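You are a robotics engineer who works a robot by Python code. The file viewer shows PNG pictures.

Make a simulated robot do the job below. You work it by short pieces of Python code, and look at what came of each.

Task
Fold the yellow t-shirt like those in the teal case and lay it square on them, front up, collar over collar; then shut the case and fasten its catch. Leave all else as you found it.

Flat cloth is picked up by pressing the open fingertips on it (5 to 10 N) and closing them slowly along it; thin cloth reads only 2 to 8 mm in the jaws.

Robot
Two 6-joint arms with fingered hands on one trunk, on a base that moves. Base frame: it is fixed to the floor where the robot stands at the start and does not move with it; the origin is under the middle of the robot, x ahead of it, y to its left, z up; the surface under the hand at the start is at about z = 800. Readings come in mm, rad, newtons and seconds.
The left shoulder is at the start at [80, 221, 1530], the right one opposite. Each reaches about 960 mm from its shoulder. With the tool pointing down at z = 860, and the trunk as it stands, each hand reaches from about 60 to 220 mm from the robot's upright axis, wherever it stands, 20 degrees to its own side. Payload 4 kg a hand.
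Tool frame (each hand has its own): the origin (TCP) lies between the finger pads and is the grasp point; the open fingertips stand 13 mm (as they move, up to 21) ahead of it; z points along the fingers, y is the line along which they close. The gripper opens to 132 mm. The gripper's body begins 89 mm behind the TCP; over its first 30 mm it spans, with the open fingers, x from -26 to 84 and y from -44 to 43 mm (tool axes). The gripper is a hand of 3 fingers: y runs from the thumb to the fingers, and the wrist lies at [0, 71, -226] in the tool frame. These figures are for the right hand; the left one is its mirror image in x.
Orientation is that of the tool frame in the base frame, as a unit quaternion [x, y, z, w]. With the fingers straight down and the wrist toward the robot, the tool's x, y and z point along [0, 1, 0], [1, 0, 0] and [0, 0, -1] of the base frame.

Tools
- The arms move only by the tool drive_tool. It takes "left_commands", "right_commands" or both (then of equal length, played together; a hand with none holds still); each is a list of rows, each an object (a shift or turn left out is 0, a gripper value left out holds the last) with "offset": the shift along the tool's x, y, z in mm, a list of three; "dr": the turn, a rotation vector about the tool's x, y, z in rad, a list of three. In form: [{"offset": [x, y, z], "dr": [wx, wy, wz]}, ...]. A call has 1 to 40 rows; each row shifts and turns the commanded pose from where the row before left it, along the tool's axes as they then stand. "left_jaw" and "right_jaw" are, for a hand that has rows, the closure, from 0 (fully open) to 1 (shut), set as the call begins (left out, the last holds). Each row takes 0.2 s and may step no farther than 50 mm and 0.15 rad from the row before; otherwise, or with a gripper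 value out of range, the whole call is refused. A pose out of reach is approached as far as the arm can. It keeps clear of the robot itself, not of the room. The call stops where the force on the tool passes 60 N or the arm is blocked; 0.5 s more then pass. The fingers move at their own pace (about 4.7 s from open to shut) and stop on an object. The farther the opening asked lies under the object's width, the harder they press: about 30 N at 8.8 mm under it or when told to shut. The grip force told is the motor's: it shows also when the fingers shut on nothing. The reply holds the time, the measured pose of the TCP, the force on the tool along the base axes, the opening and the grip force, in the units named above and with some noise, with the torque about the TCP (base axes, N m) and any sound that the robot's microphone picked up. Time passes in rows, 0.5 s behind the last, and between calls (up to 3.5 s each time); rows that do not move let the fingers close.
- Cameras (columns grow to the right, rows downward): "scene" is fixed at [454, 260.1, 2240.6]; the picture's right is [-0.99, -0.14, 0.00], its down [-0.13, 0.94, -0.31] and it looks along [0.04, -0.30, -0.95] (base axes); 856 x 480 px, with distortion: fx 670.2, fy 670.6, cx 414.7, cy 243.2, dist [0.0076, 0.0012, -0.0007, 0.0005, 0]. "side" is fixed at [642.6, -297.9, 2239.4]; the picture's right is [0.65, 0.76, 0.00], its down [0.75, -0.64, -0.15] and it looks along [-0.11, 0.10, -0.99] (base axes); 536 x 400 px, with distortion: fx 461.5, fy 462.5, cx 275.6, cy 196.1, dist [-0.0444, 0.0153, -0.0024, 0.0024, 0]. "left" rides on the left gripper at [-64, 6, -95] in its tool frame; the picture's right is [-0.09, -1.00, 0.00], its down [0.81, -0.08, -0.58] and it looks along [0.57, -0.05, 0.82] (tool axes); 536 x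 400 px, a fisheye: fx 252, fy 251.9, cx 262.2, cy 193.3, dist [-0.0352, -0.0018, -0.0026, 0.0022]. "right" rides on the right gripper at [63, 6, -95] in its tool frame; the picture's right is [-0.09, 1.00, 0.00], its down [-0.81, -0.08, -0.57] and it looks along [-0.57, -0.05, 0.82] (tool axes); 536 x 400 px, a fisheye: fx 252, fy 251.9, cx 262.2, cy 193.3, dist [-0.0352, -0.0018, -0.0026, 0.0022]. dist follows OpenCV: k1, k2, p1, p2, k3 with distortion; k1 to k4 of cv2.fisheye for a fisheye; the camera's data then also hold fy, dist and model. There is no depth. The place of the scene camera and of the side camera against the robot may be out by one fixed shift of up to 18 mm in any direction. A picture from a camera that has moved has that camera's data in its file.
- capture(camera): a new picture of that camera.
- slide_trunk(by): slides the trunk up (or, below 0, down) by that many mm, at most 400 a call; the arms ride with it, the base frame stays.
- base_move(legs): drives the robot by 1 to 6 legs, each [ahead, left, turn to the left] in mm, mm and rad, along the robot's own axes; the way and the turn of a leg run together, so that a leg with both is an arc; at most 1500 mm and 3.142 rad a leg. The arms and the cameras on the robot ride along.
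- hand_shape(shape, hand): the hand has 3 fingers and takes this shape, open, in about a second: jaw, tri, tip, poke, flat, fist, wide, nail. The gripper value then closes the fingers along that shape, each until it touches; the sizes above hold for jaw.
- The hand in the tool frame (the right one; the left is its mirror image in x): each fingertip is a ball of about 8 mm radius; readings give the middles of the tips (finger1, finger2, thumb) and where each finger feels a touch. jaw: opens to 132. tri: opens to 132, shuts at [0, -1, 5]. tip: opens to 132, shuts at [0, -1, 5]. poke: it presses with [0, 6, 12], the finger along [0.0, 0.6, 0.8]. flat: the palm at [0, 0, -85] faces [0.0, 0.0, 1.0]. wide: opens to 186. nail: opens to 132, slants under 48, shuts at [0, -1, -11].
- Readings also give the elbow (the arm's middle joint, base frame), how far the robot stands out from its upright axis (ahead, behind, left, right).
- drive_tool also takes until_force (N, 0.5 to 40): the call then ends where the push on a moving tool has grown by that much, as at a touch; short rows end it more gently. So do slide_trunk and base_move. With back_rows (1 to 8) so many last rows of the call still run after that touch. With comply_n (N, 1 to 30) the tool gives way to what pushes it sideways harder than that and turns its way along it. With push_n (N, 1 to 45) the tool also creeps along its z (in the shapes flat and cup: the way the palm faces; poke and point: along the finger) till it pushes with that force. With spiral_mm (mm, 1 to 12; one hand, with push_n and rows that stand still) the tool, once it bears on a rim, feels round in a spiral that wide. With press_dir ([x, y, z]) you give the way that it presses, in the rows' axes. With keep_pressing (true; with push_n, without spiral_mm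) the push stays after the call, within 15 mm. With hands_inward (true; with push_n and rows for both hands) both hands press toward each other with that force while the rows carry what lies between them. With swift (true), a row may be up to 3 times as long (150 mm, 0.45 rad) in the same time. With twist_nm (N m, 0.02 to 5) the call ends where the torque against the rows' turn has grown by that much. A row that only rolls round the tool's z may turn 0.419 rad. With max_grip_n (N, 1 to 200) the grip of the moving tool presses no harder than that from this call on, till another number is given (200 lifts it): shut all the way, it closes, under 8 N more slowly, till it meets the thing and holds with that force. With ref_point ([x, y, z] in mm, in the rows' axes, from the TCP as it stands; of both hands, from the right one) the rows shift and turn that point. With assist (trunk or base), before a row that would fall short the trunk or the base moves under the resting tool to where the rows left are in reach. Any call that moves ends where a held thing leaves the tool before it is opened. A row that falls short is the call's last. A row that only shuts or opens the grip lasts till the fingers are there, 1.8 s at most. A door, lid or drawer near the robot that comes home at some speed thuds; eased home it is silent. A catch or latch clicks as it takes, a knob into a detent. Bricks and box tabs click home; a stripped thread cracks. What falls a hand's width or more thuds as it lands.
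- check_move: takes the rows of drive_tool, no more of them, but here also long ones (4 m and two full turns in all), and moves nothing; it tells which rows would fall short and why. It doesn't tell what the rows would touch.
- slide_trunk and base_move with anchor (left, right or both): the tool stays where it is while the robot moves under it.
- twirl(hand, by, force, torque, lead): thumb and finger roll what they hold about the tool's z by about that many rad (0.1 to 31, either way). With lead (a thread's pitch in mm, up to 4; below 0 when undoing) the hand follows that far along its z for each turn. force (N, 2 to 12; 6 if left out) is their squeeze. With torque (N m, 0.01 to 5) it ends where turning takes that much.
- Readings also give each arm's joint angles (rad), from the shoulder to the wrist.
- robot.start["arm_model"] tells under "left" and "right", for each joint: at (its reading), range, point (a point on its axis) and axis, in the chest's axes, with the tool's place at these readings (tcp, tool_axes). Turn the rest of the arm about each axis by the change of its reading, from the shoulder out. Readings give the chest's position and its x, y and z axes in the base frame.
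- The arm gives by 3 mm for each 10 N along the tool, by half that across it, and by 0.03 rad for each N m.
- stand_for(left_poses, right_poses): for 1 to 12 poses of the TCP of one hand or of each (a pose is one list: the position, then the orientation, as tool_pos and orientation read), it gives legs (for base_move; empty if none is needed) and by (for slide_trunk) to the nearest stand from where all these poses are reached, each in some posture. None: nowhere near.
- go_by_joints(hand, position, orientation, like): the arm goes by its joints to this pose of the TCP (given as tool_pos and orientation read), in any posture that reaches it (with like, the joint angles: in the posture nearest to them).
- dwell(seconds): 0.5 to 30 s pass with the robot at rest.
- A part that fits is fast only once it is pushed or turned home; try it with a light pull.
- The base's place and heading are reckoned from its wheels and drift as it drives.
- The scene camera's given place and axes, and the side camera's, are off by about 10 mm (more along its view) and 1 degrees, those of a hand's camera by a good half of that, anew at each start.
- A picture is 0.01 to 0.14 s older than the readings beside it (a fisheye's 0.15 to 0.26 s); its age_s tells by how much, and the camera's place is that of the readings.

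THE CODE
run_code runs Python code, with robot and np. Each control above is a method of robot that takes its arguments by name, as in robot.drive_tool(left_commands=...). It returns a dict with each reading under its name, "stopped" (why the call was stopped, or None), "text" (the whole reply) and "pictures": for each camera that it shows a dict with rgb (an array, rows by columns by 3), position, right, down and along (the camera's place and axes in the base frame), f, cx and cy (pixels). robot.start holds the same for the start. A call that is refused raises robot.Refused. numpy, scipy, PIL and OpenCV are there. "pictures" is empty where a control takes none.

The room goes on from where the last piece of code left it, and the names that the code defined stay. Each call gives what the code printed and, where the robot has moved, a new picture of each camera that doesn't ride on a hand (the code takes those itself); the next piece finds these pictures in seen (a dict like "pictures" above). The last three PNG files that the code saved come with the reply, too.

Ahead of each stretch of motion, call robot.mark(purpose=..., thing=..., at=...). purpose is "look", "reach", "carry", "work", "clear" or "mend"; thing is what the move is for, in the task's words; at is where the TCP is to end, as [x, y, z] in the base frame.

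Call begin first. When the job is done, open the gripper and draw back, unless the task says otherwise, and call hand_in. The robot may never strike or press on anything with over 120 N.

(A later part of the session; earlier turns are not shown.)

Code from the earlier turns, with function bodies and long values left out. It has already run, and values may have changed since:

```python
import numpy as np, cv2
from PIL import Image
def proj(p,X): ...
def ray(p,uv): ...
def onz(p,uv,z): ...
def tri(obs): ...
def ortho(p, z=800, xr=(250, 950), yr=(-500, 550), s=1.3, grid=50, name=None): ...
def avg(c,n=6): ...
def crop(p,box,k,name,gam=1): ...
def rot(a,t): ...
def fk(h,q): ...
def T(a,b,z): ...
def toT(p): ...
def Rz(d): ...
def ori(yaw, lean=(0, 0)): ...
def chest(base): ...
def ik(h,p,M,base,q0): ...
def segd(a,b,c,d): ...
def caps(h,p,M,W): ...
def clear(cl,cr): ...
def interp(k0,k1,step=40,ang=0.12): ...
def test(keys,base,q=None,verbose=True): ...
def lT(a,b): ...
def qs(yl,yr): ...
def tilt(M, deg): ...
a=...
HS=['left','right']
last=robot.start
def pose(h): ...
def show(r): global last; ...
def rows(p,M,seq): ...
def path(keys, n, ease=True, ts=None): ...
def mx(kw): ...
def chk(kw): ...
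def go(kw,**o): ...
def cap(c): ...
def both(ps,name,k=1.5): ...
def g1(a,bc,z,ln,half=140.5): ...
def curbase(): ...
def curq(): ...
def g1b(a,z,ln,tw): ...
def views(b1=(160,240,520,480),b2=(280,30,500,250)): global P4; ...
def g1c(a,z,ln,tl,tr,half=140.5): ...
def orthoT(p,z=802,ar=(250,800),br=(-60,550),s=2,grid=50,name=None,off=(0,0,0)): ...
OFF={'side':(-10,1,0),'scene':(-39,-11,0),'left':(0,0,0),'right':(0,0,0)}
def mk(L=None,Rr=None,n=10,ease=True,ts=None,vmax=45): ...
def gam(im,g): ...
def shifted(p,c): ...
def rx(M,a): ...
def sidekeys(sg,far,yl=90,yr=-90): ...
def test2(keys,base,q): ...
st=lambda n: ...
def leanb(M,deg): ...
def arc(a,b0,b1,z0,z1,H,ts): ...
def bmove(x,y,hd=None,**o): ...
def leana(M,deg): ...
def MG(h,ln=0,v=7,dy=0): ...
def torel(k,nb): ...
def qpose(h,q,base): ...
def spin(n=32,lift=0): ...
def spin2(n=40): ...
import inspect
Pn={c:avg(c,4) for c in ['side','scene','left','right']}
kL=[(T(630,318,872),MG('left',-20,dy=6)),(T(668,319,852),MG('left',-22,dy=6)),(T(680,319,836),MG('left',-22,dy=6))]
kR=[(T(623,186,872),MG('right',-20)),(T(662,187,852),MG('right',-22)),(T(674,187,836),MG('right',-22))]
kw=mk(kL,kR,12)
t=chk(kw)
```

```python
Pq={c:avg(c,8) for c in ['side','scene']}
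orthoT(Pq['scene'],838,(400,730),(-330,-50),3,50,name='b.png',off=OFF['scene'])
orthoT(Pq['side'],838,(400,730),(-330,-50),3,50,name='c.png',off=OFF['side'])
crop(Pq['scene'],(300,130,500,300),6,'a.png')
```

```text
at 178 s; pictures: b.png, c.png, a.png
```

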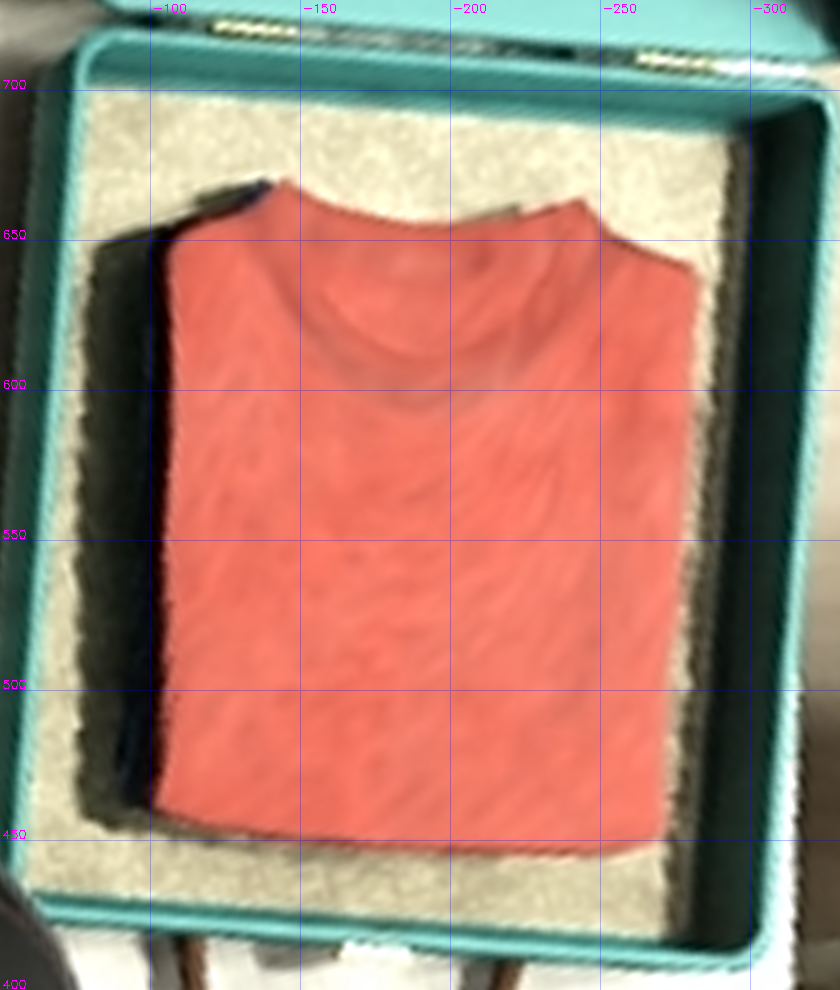

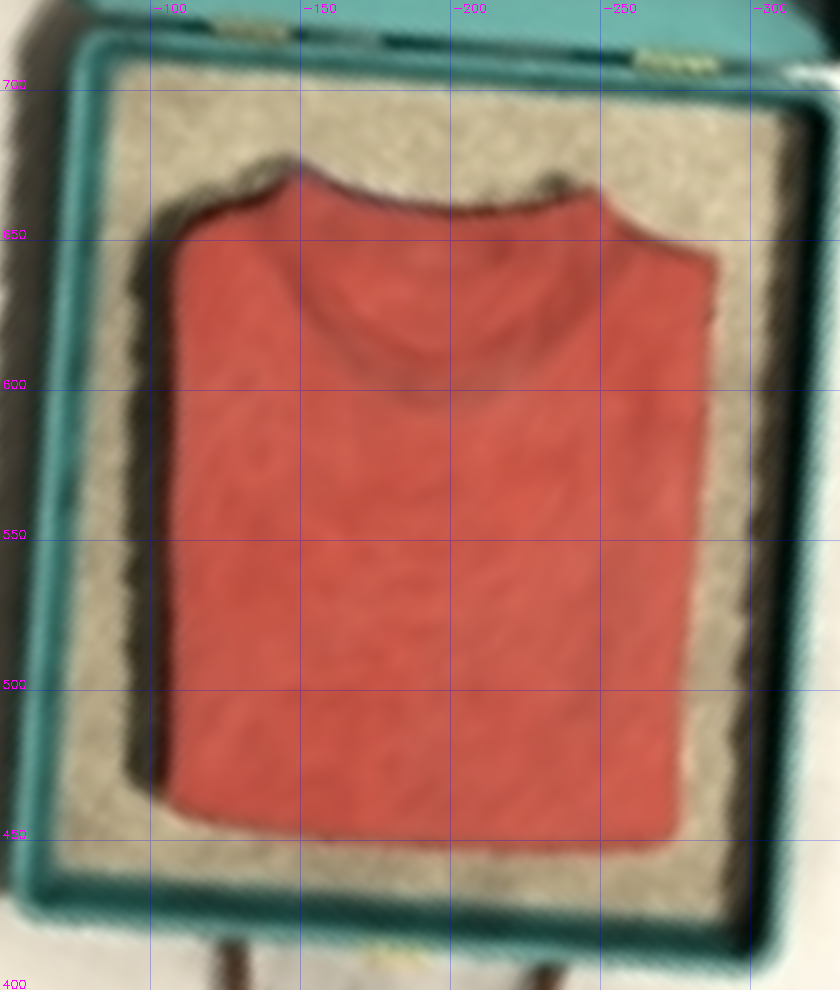

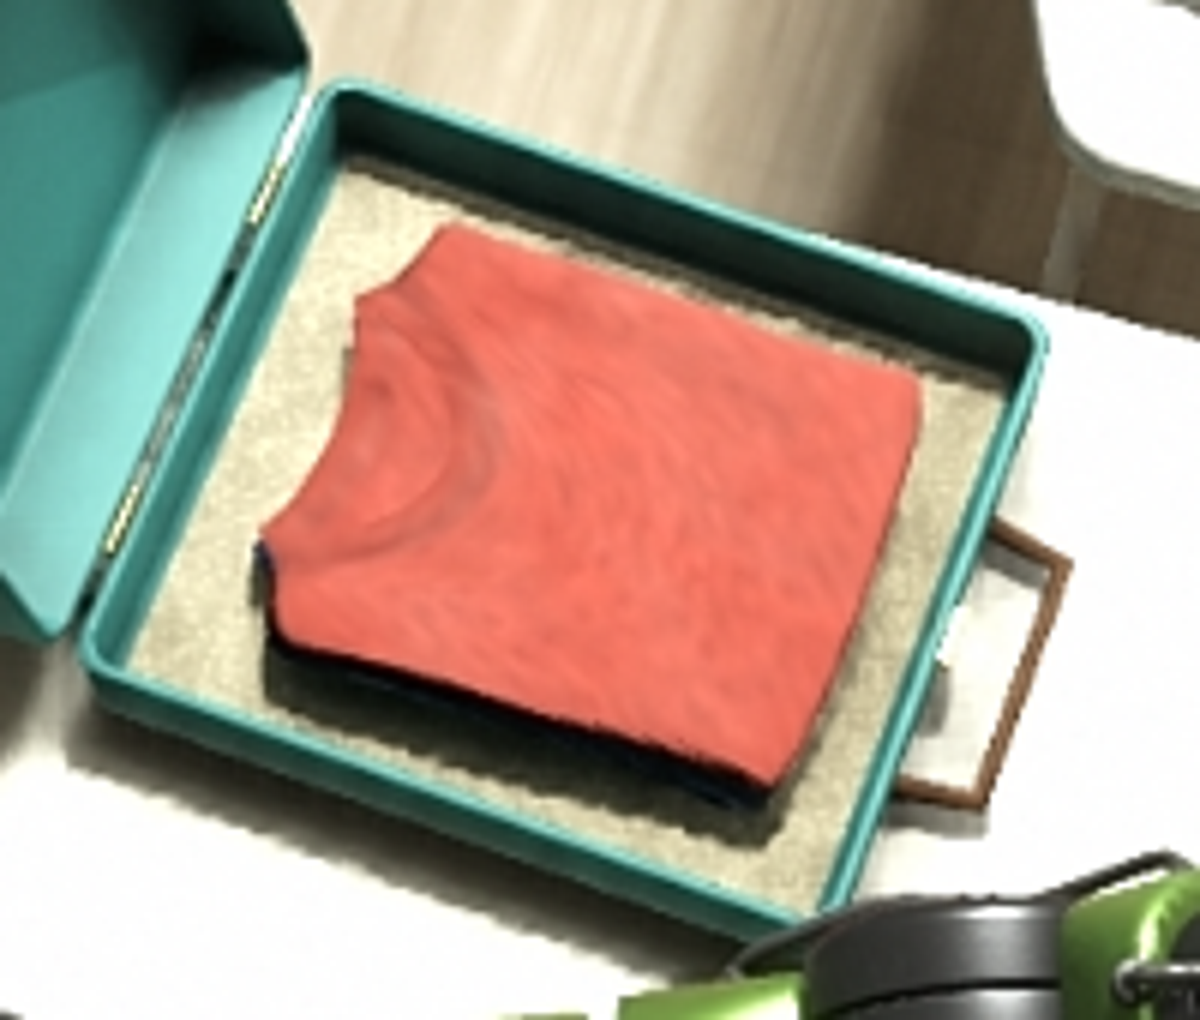

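```python
Pn={c:avg(c,10) for c in ['scene','left','right']}
crop(Pn['left'],(170,120,370,330),5,'a.png',0.6)
crop(Pn['right'],(160,120,360,330),5,'b.png',0.7)
crop(Pn['scene'],(255,345,325,440),11,'c.png',0.7)
```

```text
at 178 s; pictures: a.png, b.png, c.png
```

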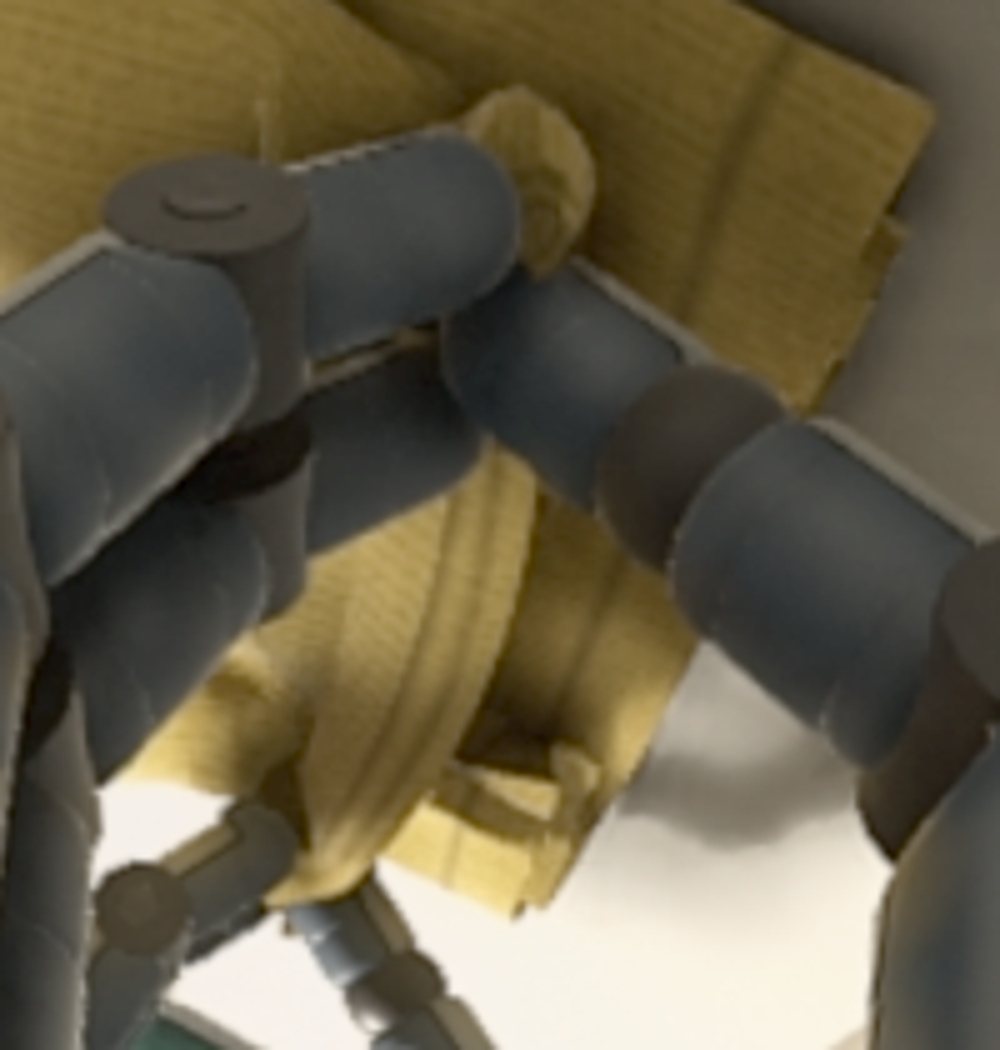

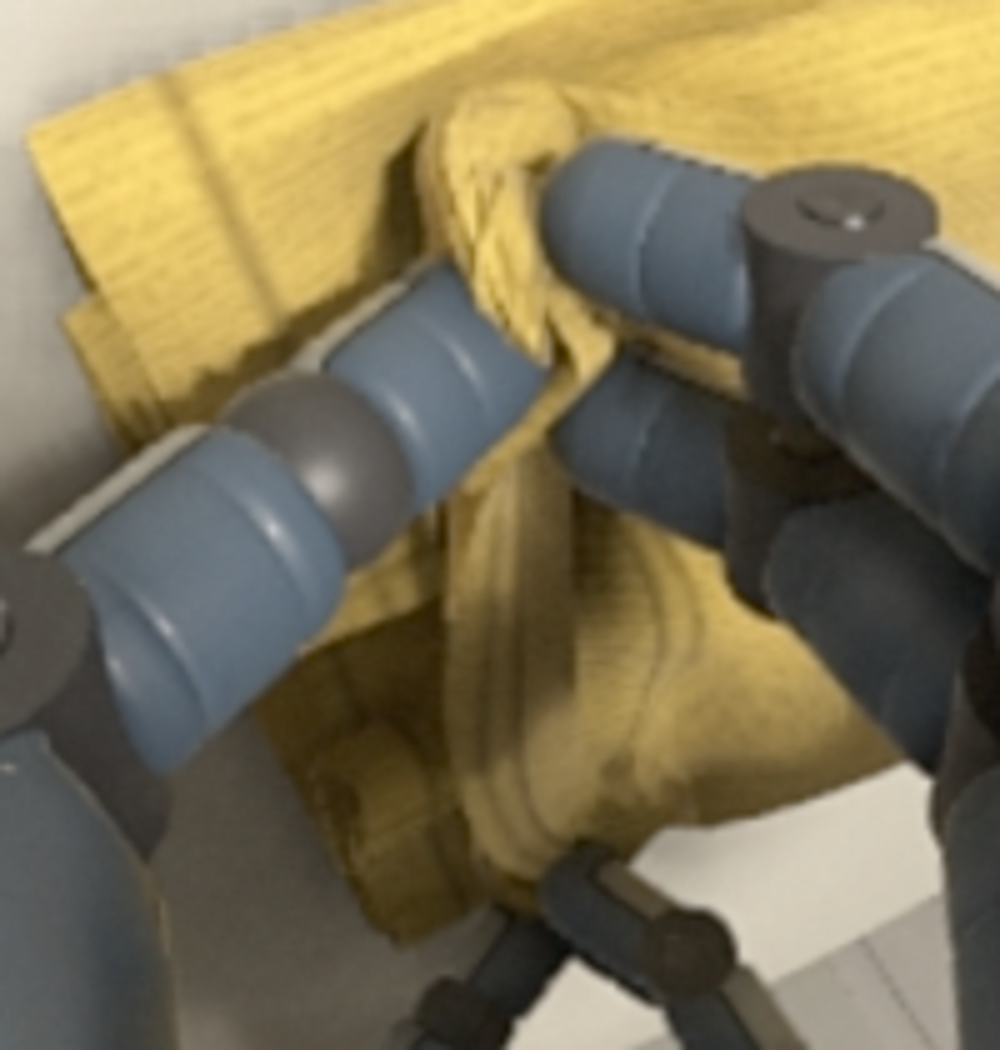

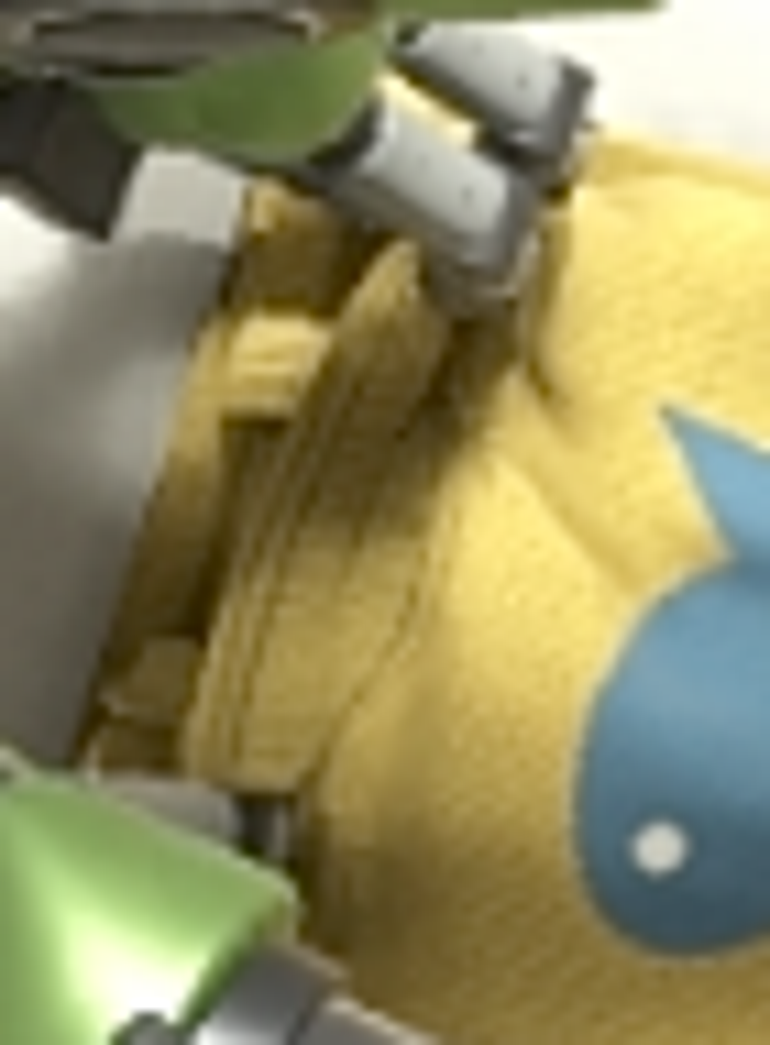

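```python
kL=[(T(685,319,866),MG('left',-20,dy=6)),(T(693,319.5,858),MG('left',-18,dy=6)),(T(697,320,834),MG('left',-16,dy=6))]
kR=[(T(678,187,866),MG('right',-20)),(T(684,187,858),MG('right',-18)),(T(687,187,834),MG('right',-16))]
kw=mk(kL,kR,8)
t=chk(kw)
if 'every row' in t:
    robot.mark(purpose='work',thing='yellow t-shirt',at=[float(x) for x in T(692,253,834)])
    go(kw)
    Pn={c:avg(c,4) for c in ['side','scene','left','right']}
    orthoT(Pn['scene'],810,(450,780),(120,400),3,50,name='a.png',off=OFF['scene'])
    orthoT(Pn['left'],808,(450,780),(120,400),3,50,name='b.png')
    orthoT(Pn['right'],808,(450,780),(120,400),3,50,name='c.png')
```

```text
[(np.float64(10.7), np.float64(0.027)), (np.float64(10.2), np.float64(0.027))] every row is in reach
left fingertips at the last pose, as now bent (base frame): [[731.0, 231.0, 830.0], [730.0, 207.0, 830.0], [742.0, 218.0, 829.0]]
right fingertips at the last pose, as now bent (base frame): [[696.0, 79.0, 829.0], [702.0, 102.0, 831.0], [715.0, 88.0, 827.0]]
t 179.9 stopped: None base [76.4, 183.1, -0.143] chest z 1407.8
  left [735.0, 218.6, 834.1] T [696.8 320.1 834.1] F [-0.2, -0.5, 1.2] open 0.0 grip 17.9 q [-0.13  0.53  1.06 -0.03 -1.17 -2.85]
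  right [707.0, 88.5, 834.3] T [687.5 187.3 834.3] F [-0.1, 0.1, 2.1] open 0.0 grip 7.6 q [-0.33  0.6   0.94 -0.05 -1.11 -2.74]
   ["left joints allow a turn about the tool's z of: [0.0, -1.222]", "right joints allow a turn about the tool's z of: [0.873, -0.175]"]
at 181 s; pictures: scene, side, a.png, b.png, c.png
```

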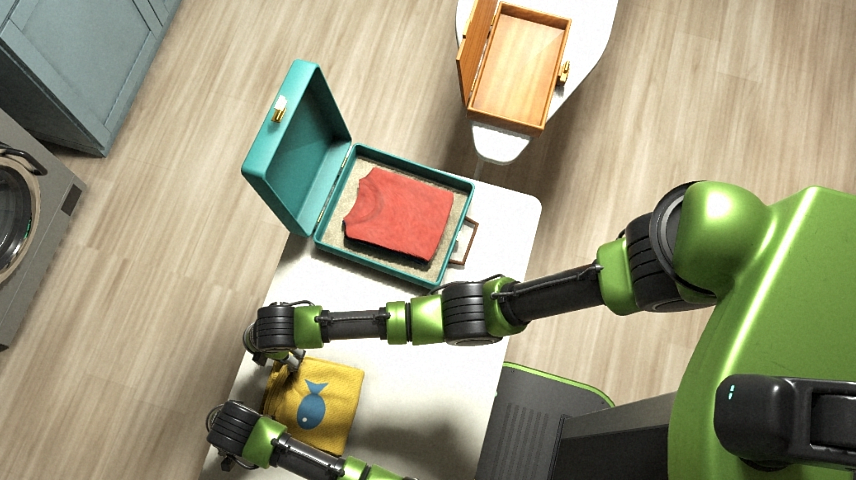

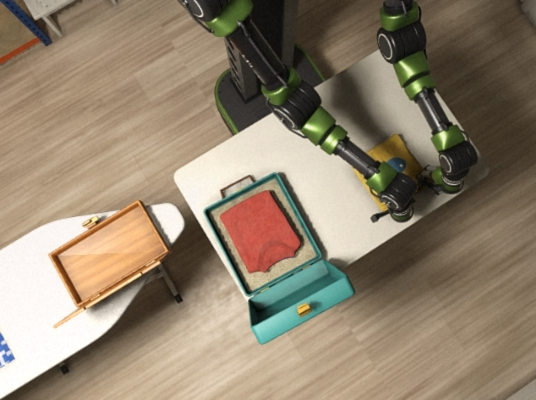

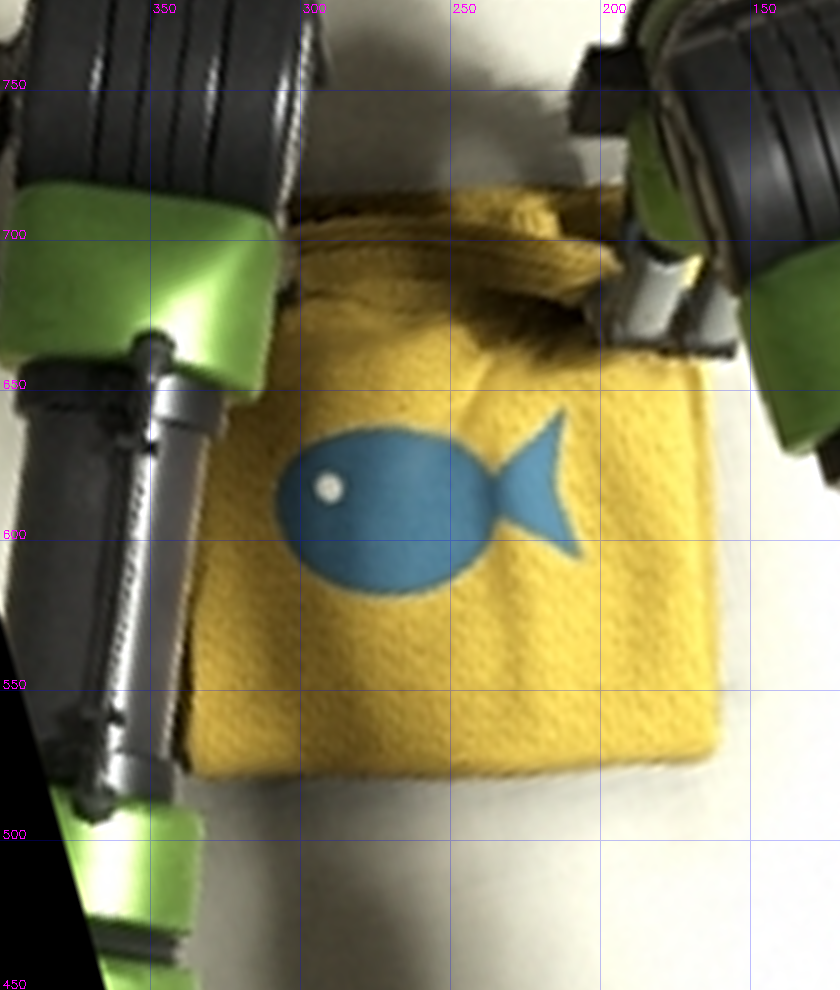

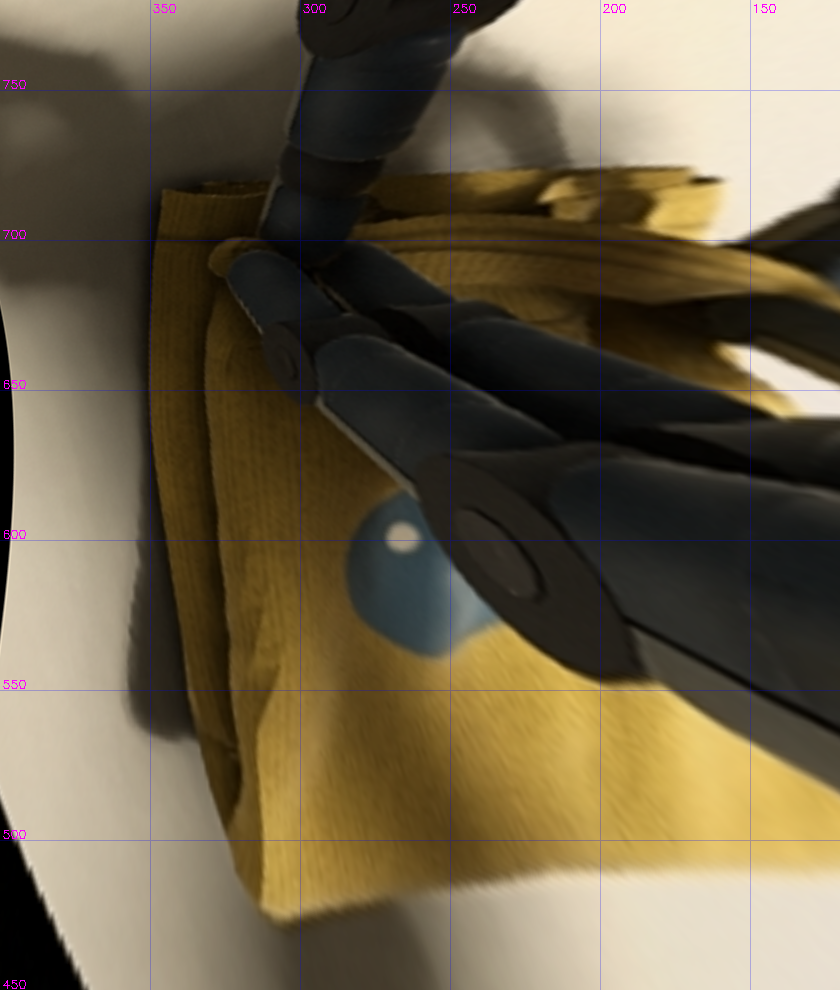

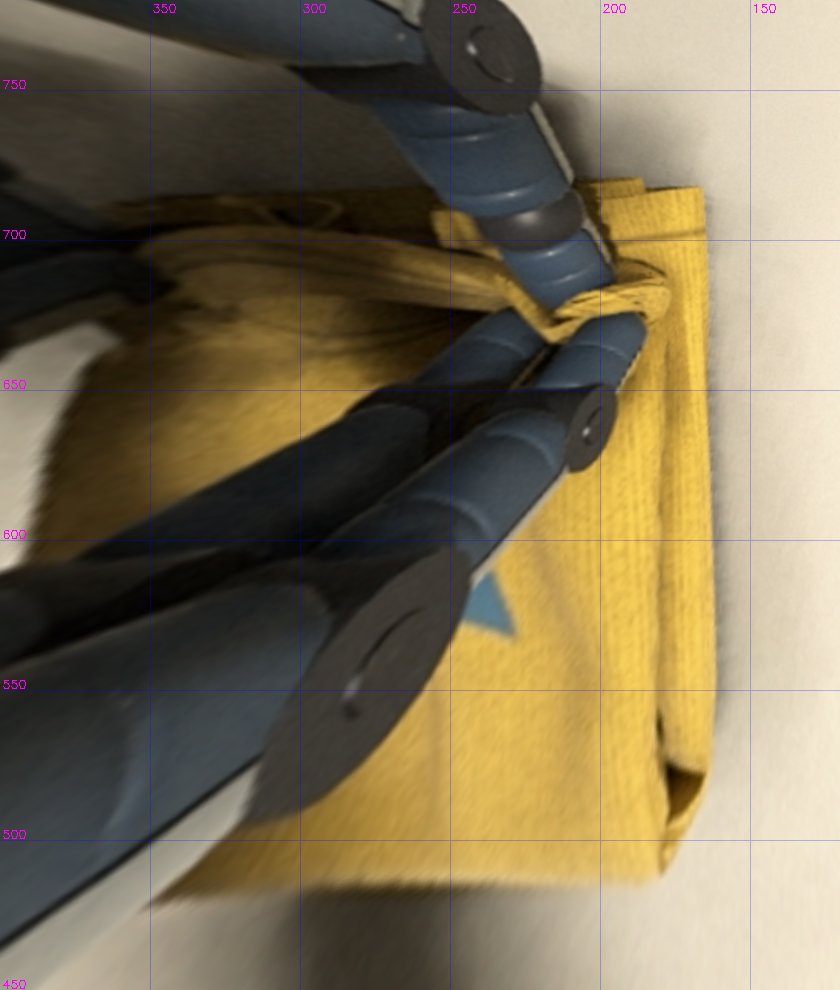

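```python
kL=[(T(707,319.5,834),MG('left',-11,dy=6)),(T(718,319,838),MG('left',-3,dy=6))]
kR=[(T(700,187,834),MG('right',-11)),(T(714,187,838),MG('right',-3))]
kw=mk(kL,kR,9,ease=False)
t=chk(kw)
if 'every row' in t:
    robot.mark(purpose='clear',thing='yellow t-shirt',at=[float(x) for x in T(716,253,838)])
    go(kw,left_jaw=0.66,right_jaw=0.66)
    Pn={c:avg(c,4) for c in ['side','scene','left','right']}
    both(Pn,'a.png')
    orthoT(Pn['scene'],810,(450,780),(120,400),3,50,name='b.png',off=OFF['scene'])
    im=[orthoT(Pn[c],808,(480,780),(120,400),3,50,name='c.png') for c in HS]
    print(type(im[0]))
```

```text
[(np.float64(3.0), np.float64(0.026)), (np.float64(3.6), np.float64(0.026))] every row is in reach
left fingertips at the last pose, as now bent (base frame): [[753.0, 226.0, 833.0], [752.0, 202.0, 834.0], [764.0, 214.0, 835.0]]
right fingertips at the last pose, as now bent (base frame): [[725.0, 74.0, 831.0], [729.0, 97.0, 833.0], [742.0, 83.0, 833.0]]
t 183.8 stopped: None base [76.4, 183.1, -0.143] chest z 1407.8
  left [756.3, 215.0, 838.3] T [718.4 319.5 838.3] F [-0.1, 0.3, 0.5] open 46.4 grip 0.0 q [-0.13  0.43  1.22 -0.07 -1.   -2.83]
  right [733.0, 84.2, 836.6] T [713.8 186.7 836.6] F [-0.8, -0.1, -0.6] open 44.5 grip 0.1 q [-0.35  0.51  1.08 -0.14 -0.94 -2.71]
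   ["left joints allow a turn about the tool's z of: [0.0, -1.745]", "right joints allow a turn about the tool's z of: [1.222, -0.175]"]
<class 'numpy.ndarray'>
at 184 s; pictures: scene, side, a.png, b.png, c.png
```

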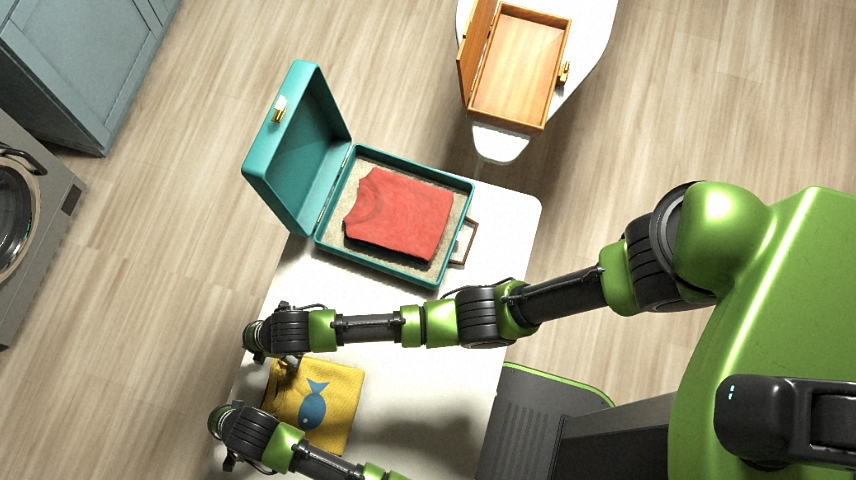

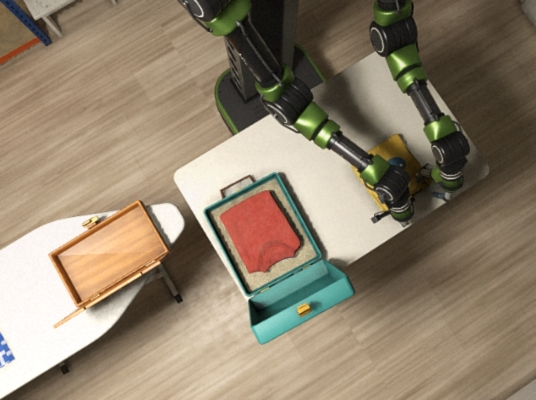

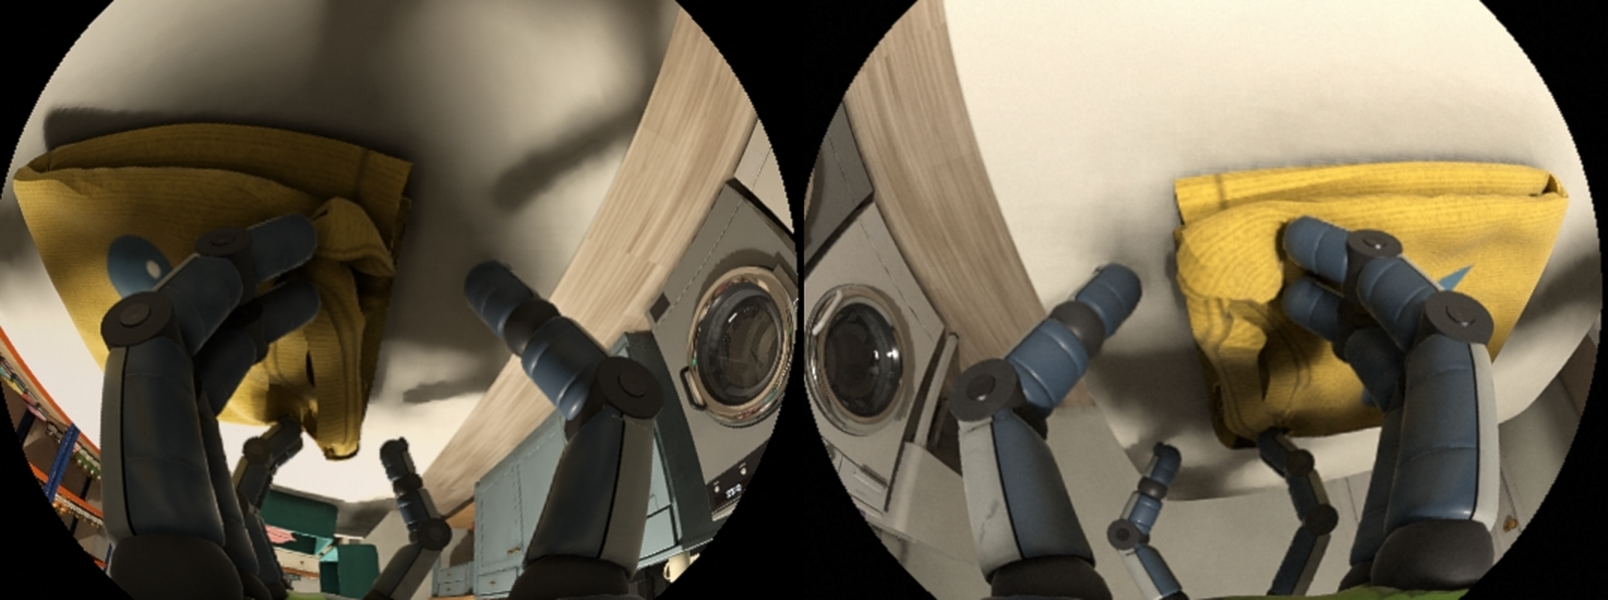

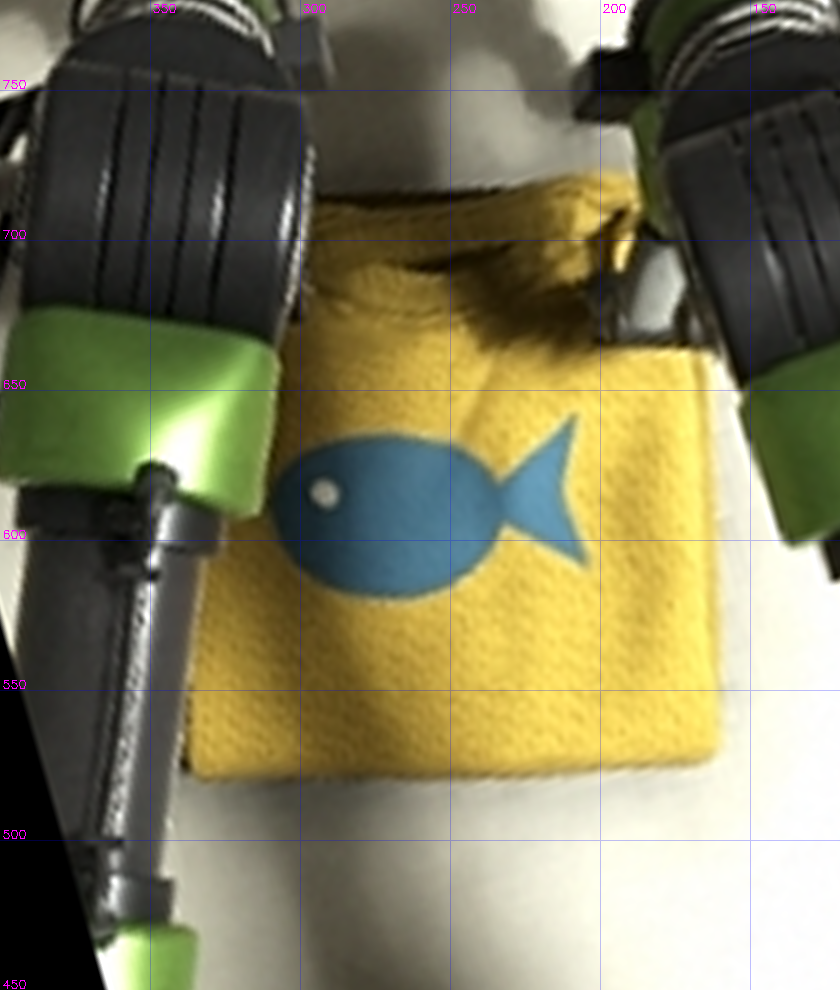

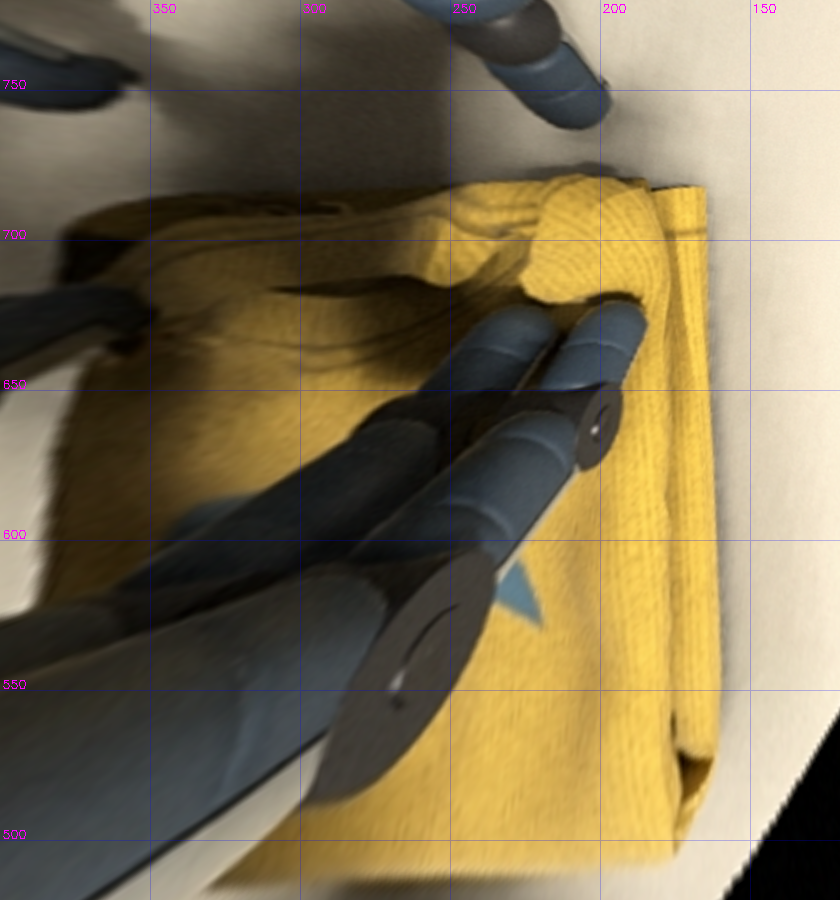

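```python
Pn={c:avg(c,10) for c in ['scene','left','right']}
crop(Pn['left'],(130,80,330,330),4.5,'a.png',0.55)
crop(Pn['right'],(200,90,400,330),4.5,'b.png',0.8)
a=gam(Pn['left']['rgb'],0.6)[50:200,0:300]; b=Pn['right']['rgb'][50:200,236:536]
Image.fromarray(np.vstack([a,b]).astype(np.uint8)).resize((1200,1200),Image.LANCZOS).save('c.png')
```

```text
Traceback (most recent call last):
  File "code66", line 2, in <module>
    crop(Pn['left'],(130,80,330,330),4.5,'a.png',0.55)
    ~~~~^^^^^^^^^^^^^^^^^^^^^^^^^^^^^^^^^^^^^^^^^^^^^^
  File "code4", line 7, in crop
    Image.fromarray(im).crop(box).resize(((box[2]-box[0])*k,(box[3]-box[1])*k),Image.BICUBIC).save(name)
    ~~~~~~~~~~~~~~~~~~~~~~~~~~~~~~~~~~~~^^^^^^^^^^^^^^^^^^^^^^^^^^^^^^^^^^^^^^^^^^^^^^^^^^^^^
TypeError: 'float' object cannot be interpreted as an integer
at 184 s; pictures: none, as the robot has not moved
```

```python
crop(Pn['left'],(130,80,330,330),4,'a.png',0.55)
crop(Pn['right'],(200,90,400,330),4,'b.png',0.8)
a=np.array(gam(Pn['left']['rgb'],0.6))[50:200,0:300]; b=Pn['right']['rgb'][50:200,236:536]
Image.fromarray(np.vstack([a,b]).astype(np.uint8)).resize((1200,1200),Image.LANCZOS).save('c.png')
```

```text
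at 184 s; pictures: a.png, b.png, c.png
```

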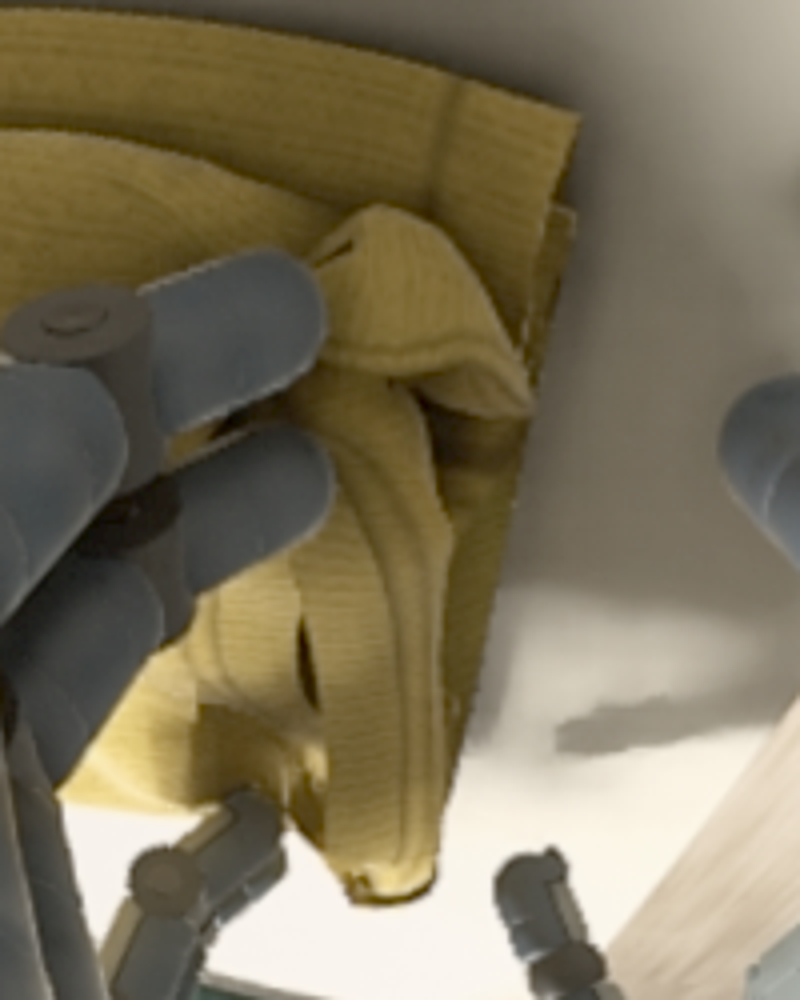

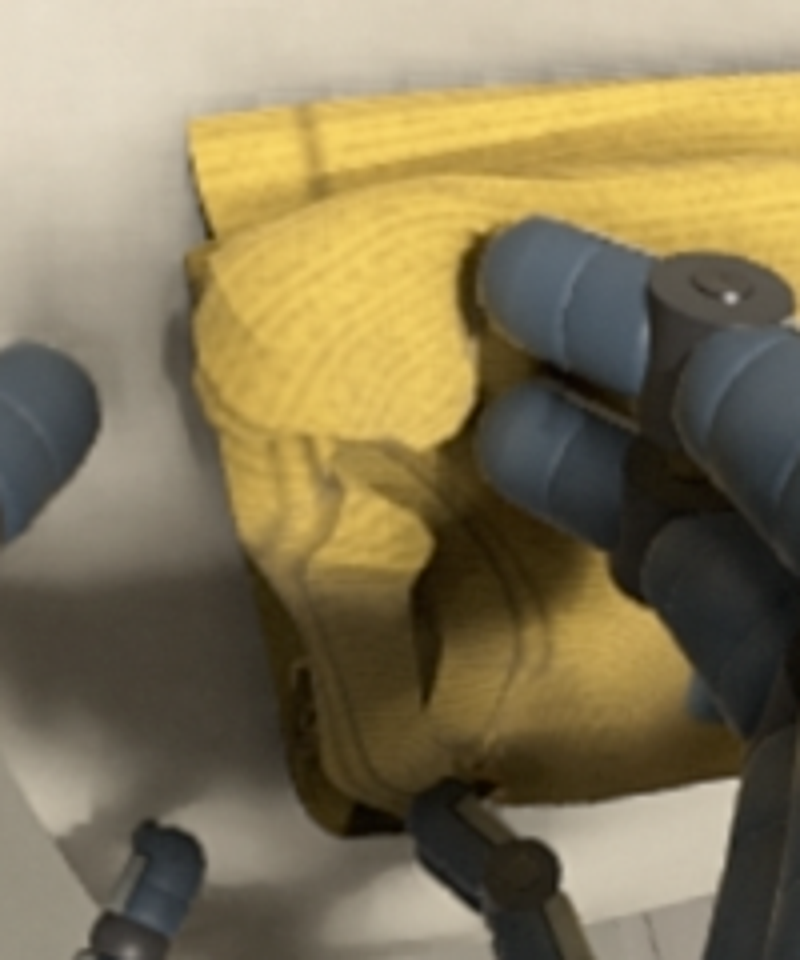

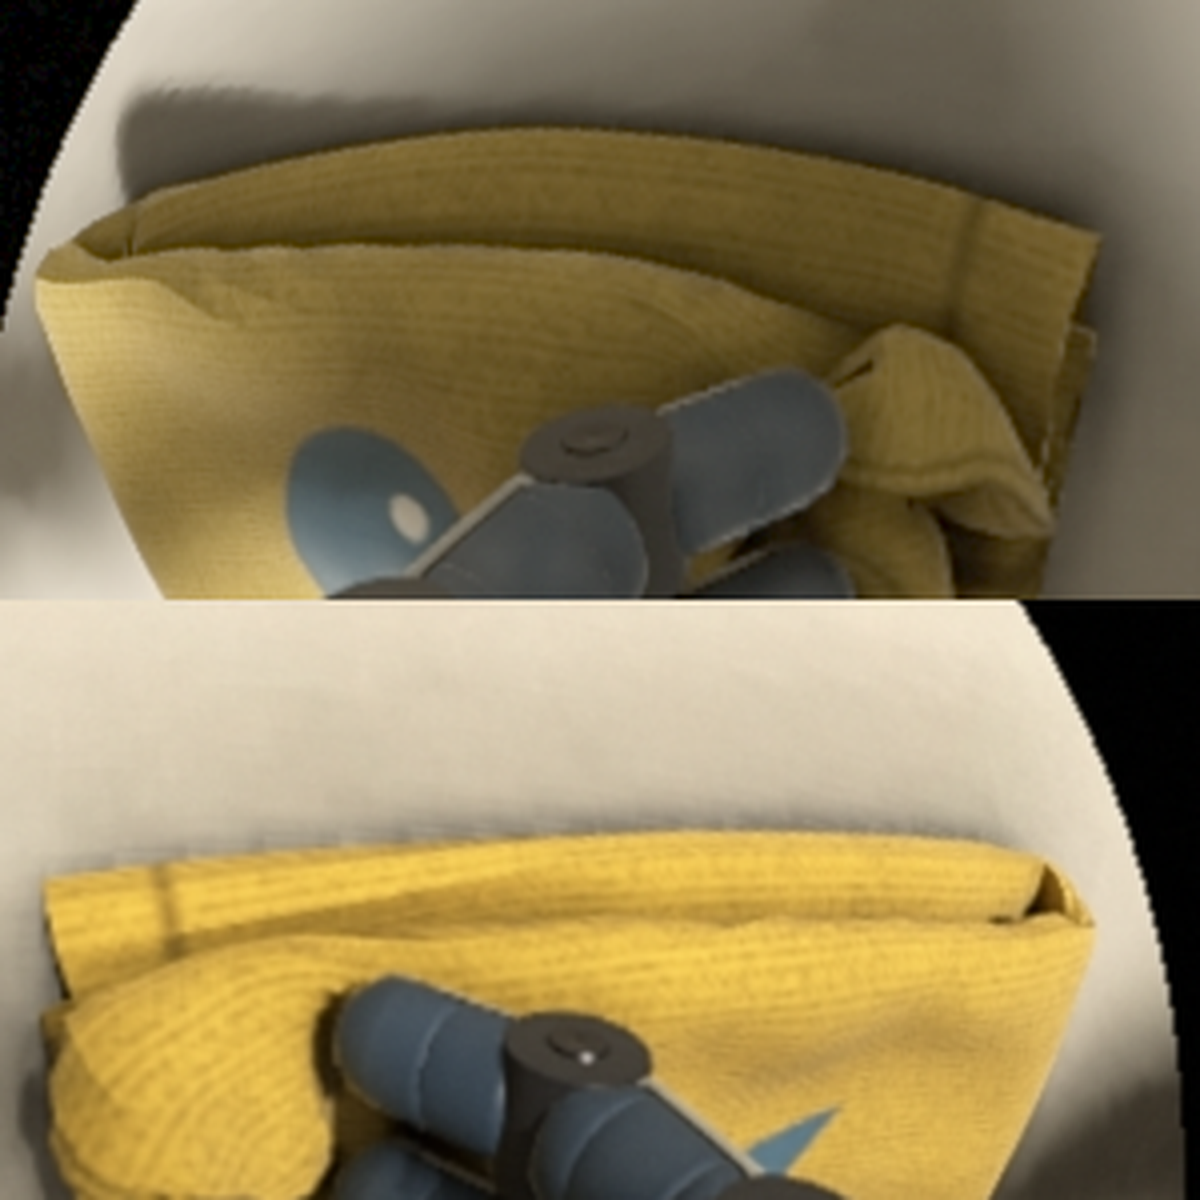

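```python
def px(box,k,u,v): return (box[0]+u/k,box[1]+v/k)
bl=(130,80);br=(200,90)
for nm,uv in [('tip',(530,410)),('foldside',(380,205)),('seam at finger',(330,355)),('seam mid',(450,345)),('hem corner',(578,118)),('collar back mid',(440,650)),('front neck',(300,660))]:
    print('L',nm,[np.round(toT(onz(Pn['left'],px(bl,4,*uv),z)),0) for z in (808,820,830)])
for nm,uv in [('corner',(200,300)),('bulge top',(470,380)),('bulge in',(440,450)),('seam',(250,430)),('side',(440,178)),('hem corner',(190,122)),('bump',(430,545)),('front neck',(415,640))]:
    print('R',nm,[np.round(toT(onz(Pn['right'],px(br,4,*uv),z)),0) for z in (808,820,830)])
for h in HS: print(h,'cam',np.round(toT(Pn[h]['position']),0))
print(last['text'][:1800])
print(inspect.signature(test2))
```

```text
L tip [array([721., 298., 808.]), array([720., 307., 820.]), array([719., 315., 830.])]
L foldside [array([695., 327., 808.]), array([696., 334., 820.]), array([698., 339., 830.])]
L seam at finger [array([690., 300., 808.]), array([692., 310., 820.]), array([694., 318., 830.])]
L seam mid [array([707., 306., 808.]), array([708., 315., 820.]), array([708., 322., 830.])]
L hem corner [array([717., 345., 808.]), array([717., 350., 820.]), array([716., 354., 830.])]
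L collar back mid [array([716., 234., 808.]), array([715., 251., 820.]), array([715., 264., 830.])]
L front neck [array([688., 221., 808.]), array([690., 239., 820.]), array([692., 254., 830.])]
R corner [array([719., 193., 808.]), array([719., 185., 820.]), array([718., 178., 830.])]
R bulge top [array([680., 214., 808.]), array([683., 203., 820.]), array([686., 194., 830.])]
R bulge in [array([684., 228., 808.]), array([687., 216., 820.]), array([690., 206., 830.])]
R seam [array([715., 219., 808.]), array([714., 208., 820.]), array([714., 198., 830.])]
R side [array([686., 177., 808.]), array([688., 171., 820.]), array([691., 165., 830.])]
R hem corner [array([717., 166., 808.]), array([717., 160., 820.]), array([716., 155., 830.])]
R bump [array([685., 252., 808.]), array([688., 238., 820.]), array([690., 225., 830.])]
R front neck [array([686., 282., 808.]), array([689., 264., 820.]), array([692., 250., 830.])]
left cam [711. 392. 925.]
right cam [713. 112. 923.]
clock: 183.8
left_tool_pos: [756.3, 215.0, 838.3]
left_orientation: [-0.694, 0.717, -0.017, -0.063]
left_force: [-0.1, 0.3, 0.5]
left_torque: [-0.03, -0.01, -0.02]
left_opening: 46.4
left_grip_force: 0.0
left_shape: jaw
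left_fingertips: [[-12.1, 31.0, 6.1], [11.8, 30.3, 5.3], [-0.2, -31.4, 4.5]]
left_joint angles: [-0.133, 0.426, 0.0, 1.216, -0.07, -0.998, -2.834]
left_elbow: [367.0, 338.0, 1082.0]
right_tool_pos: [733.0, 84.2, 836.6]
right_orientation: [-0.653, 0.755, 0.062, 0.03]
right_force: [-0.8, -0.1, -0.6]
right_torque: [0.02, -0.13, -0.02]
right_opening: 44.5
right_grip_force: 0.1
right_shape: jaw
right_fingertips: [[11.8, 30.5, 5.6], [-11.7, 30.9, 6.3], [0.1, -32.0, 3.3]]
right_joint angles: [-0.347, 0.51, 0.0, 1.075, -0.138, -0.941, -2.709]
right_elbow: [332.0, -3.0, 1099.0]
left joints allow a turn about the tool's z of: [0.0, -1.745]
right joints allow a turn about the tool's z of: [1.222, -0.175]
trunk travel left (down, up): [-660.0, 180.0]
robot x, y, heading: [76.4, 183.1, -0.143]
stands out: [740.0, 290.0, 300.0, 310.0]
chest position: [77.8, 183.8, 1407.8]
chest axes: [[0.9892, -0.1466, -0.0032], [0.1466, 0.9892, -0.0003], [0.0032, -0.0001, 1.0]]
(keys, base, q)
at 184 s; pictures: none, as the robot has not moved
```

```python
kL=[(T(719,306,848),MG('left',3,v=9,dy=6)),(T(723,286,843),MG('left',8,v=10,dy=6)),(T(724,284,828),MG('left',8,v=10,dy=6))]
kR=[(T(711,188,835),MG('right',-1)),(T(709,189,828),MG('right',0)),(T(709,189,820),MG('right',0))]
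b=curbase(); print(b)
try:
    test([[kL[i],kR[i]] for i in range(3)]+[[(T(742,346,822),MG('left',8,v=10,dy=6)),kR[2]]],(76.4,183.1,-8.2,-122),curq())
except Exception as e: print('err',e)
kw=mk(kL,kR,8); t=chk(kw)
```

```text
(76.4, 183.1, np.float64(-8.193296470370772), -122.20000000000005)
err 0 margin 0.19 clear 50 L [-0.15  0.36  1.32 -0.06 -0.94 -2.81] R [-0.36  0.47  1.13 -0.16 -0.93 -2.69]
err 0 margin 0.25 clear 33 L [-0.19  0.32  1.34 -0.1  -0.83 -2.75] R [-0.36  0.45  1.13 -0.18 -0.9  -2.68]
err 0 margin 0.26 clear 31 L [-0.19  0.33  1.28 -0.11 -0.78 -2.74] R [-0.36  0.46  1.1  -0.18 -0.87 -2.67]
err 0 margin 0.08 clear 62 L [-0.07  0.36  1.22  0.02 -0.74 -2.92] R [-0.36  0.46  1.1  -0.18 -0.87 -2.67]
[(np.float64(10.4), np.float64(0.043)), (np.float64(4.1), np.float64(0.014))] every row is in reach
left fingertips at the last pose, as now bent (base frame): [[727.0, 191.0, 817.0], [726.0, 167.0, 822.0], [788.0, 177.0, 828.0]]
right fingertips at the last pose, as now bent (base frame): [[696.0, 80.0, 814.0], [699.0, 104.0, 816.0], [760.0, 83.0, 817.0]]
at 184 s; pictures: scene, side
```

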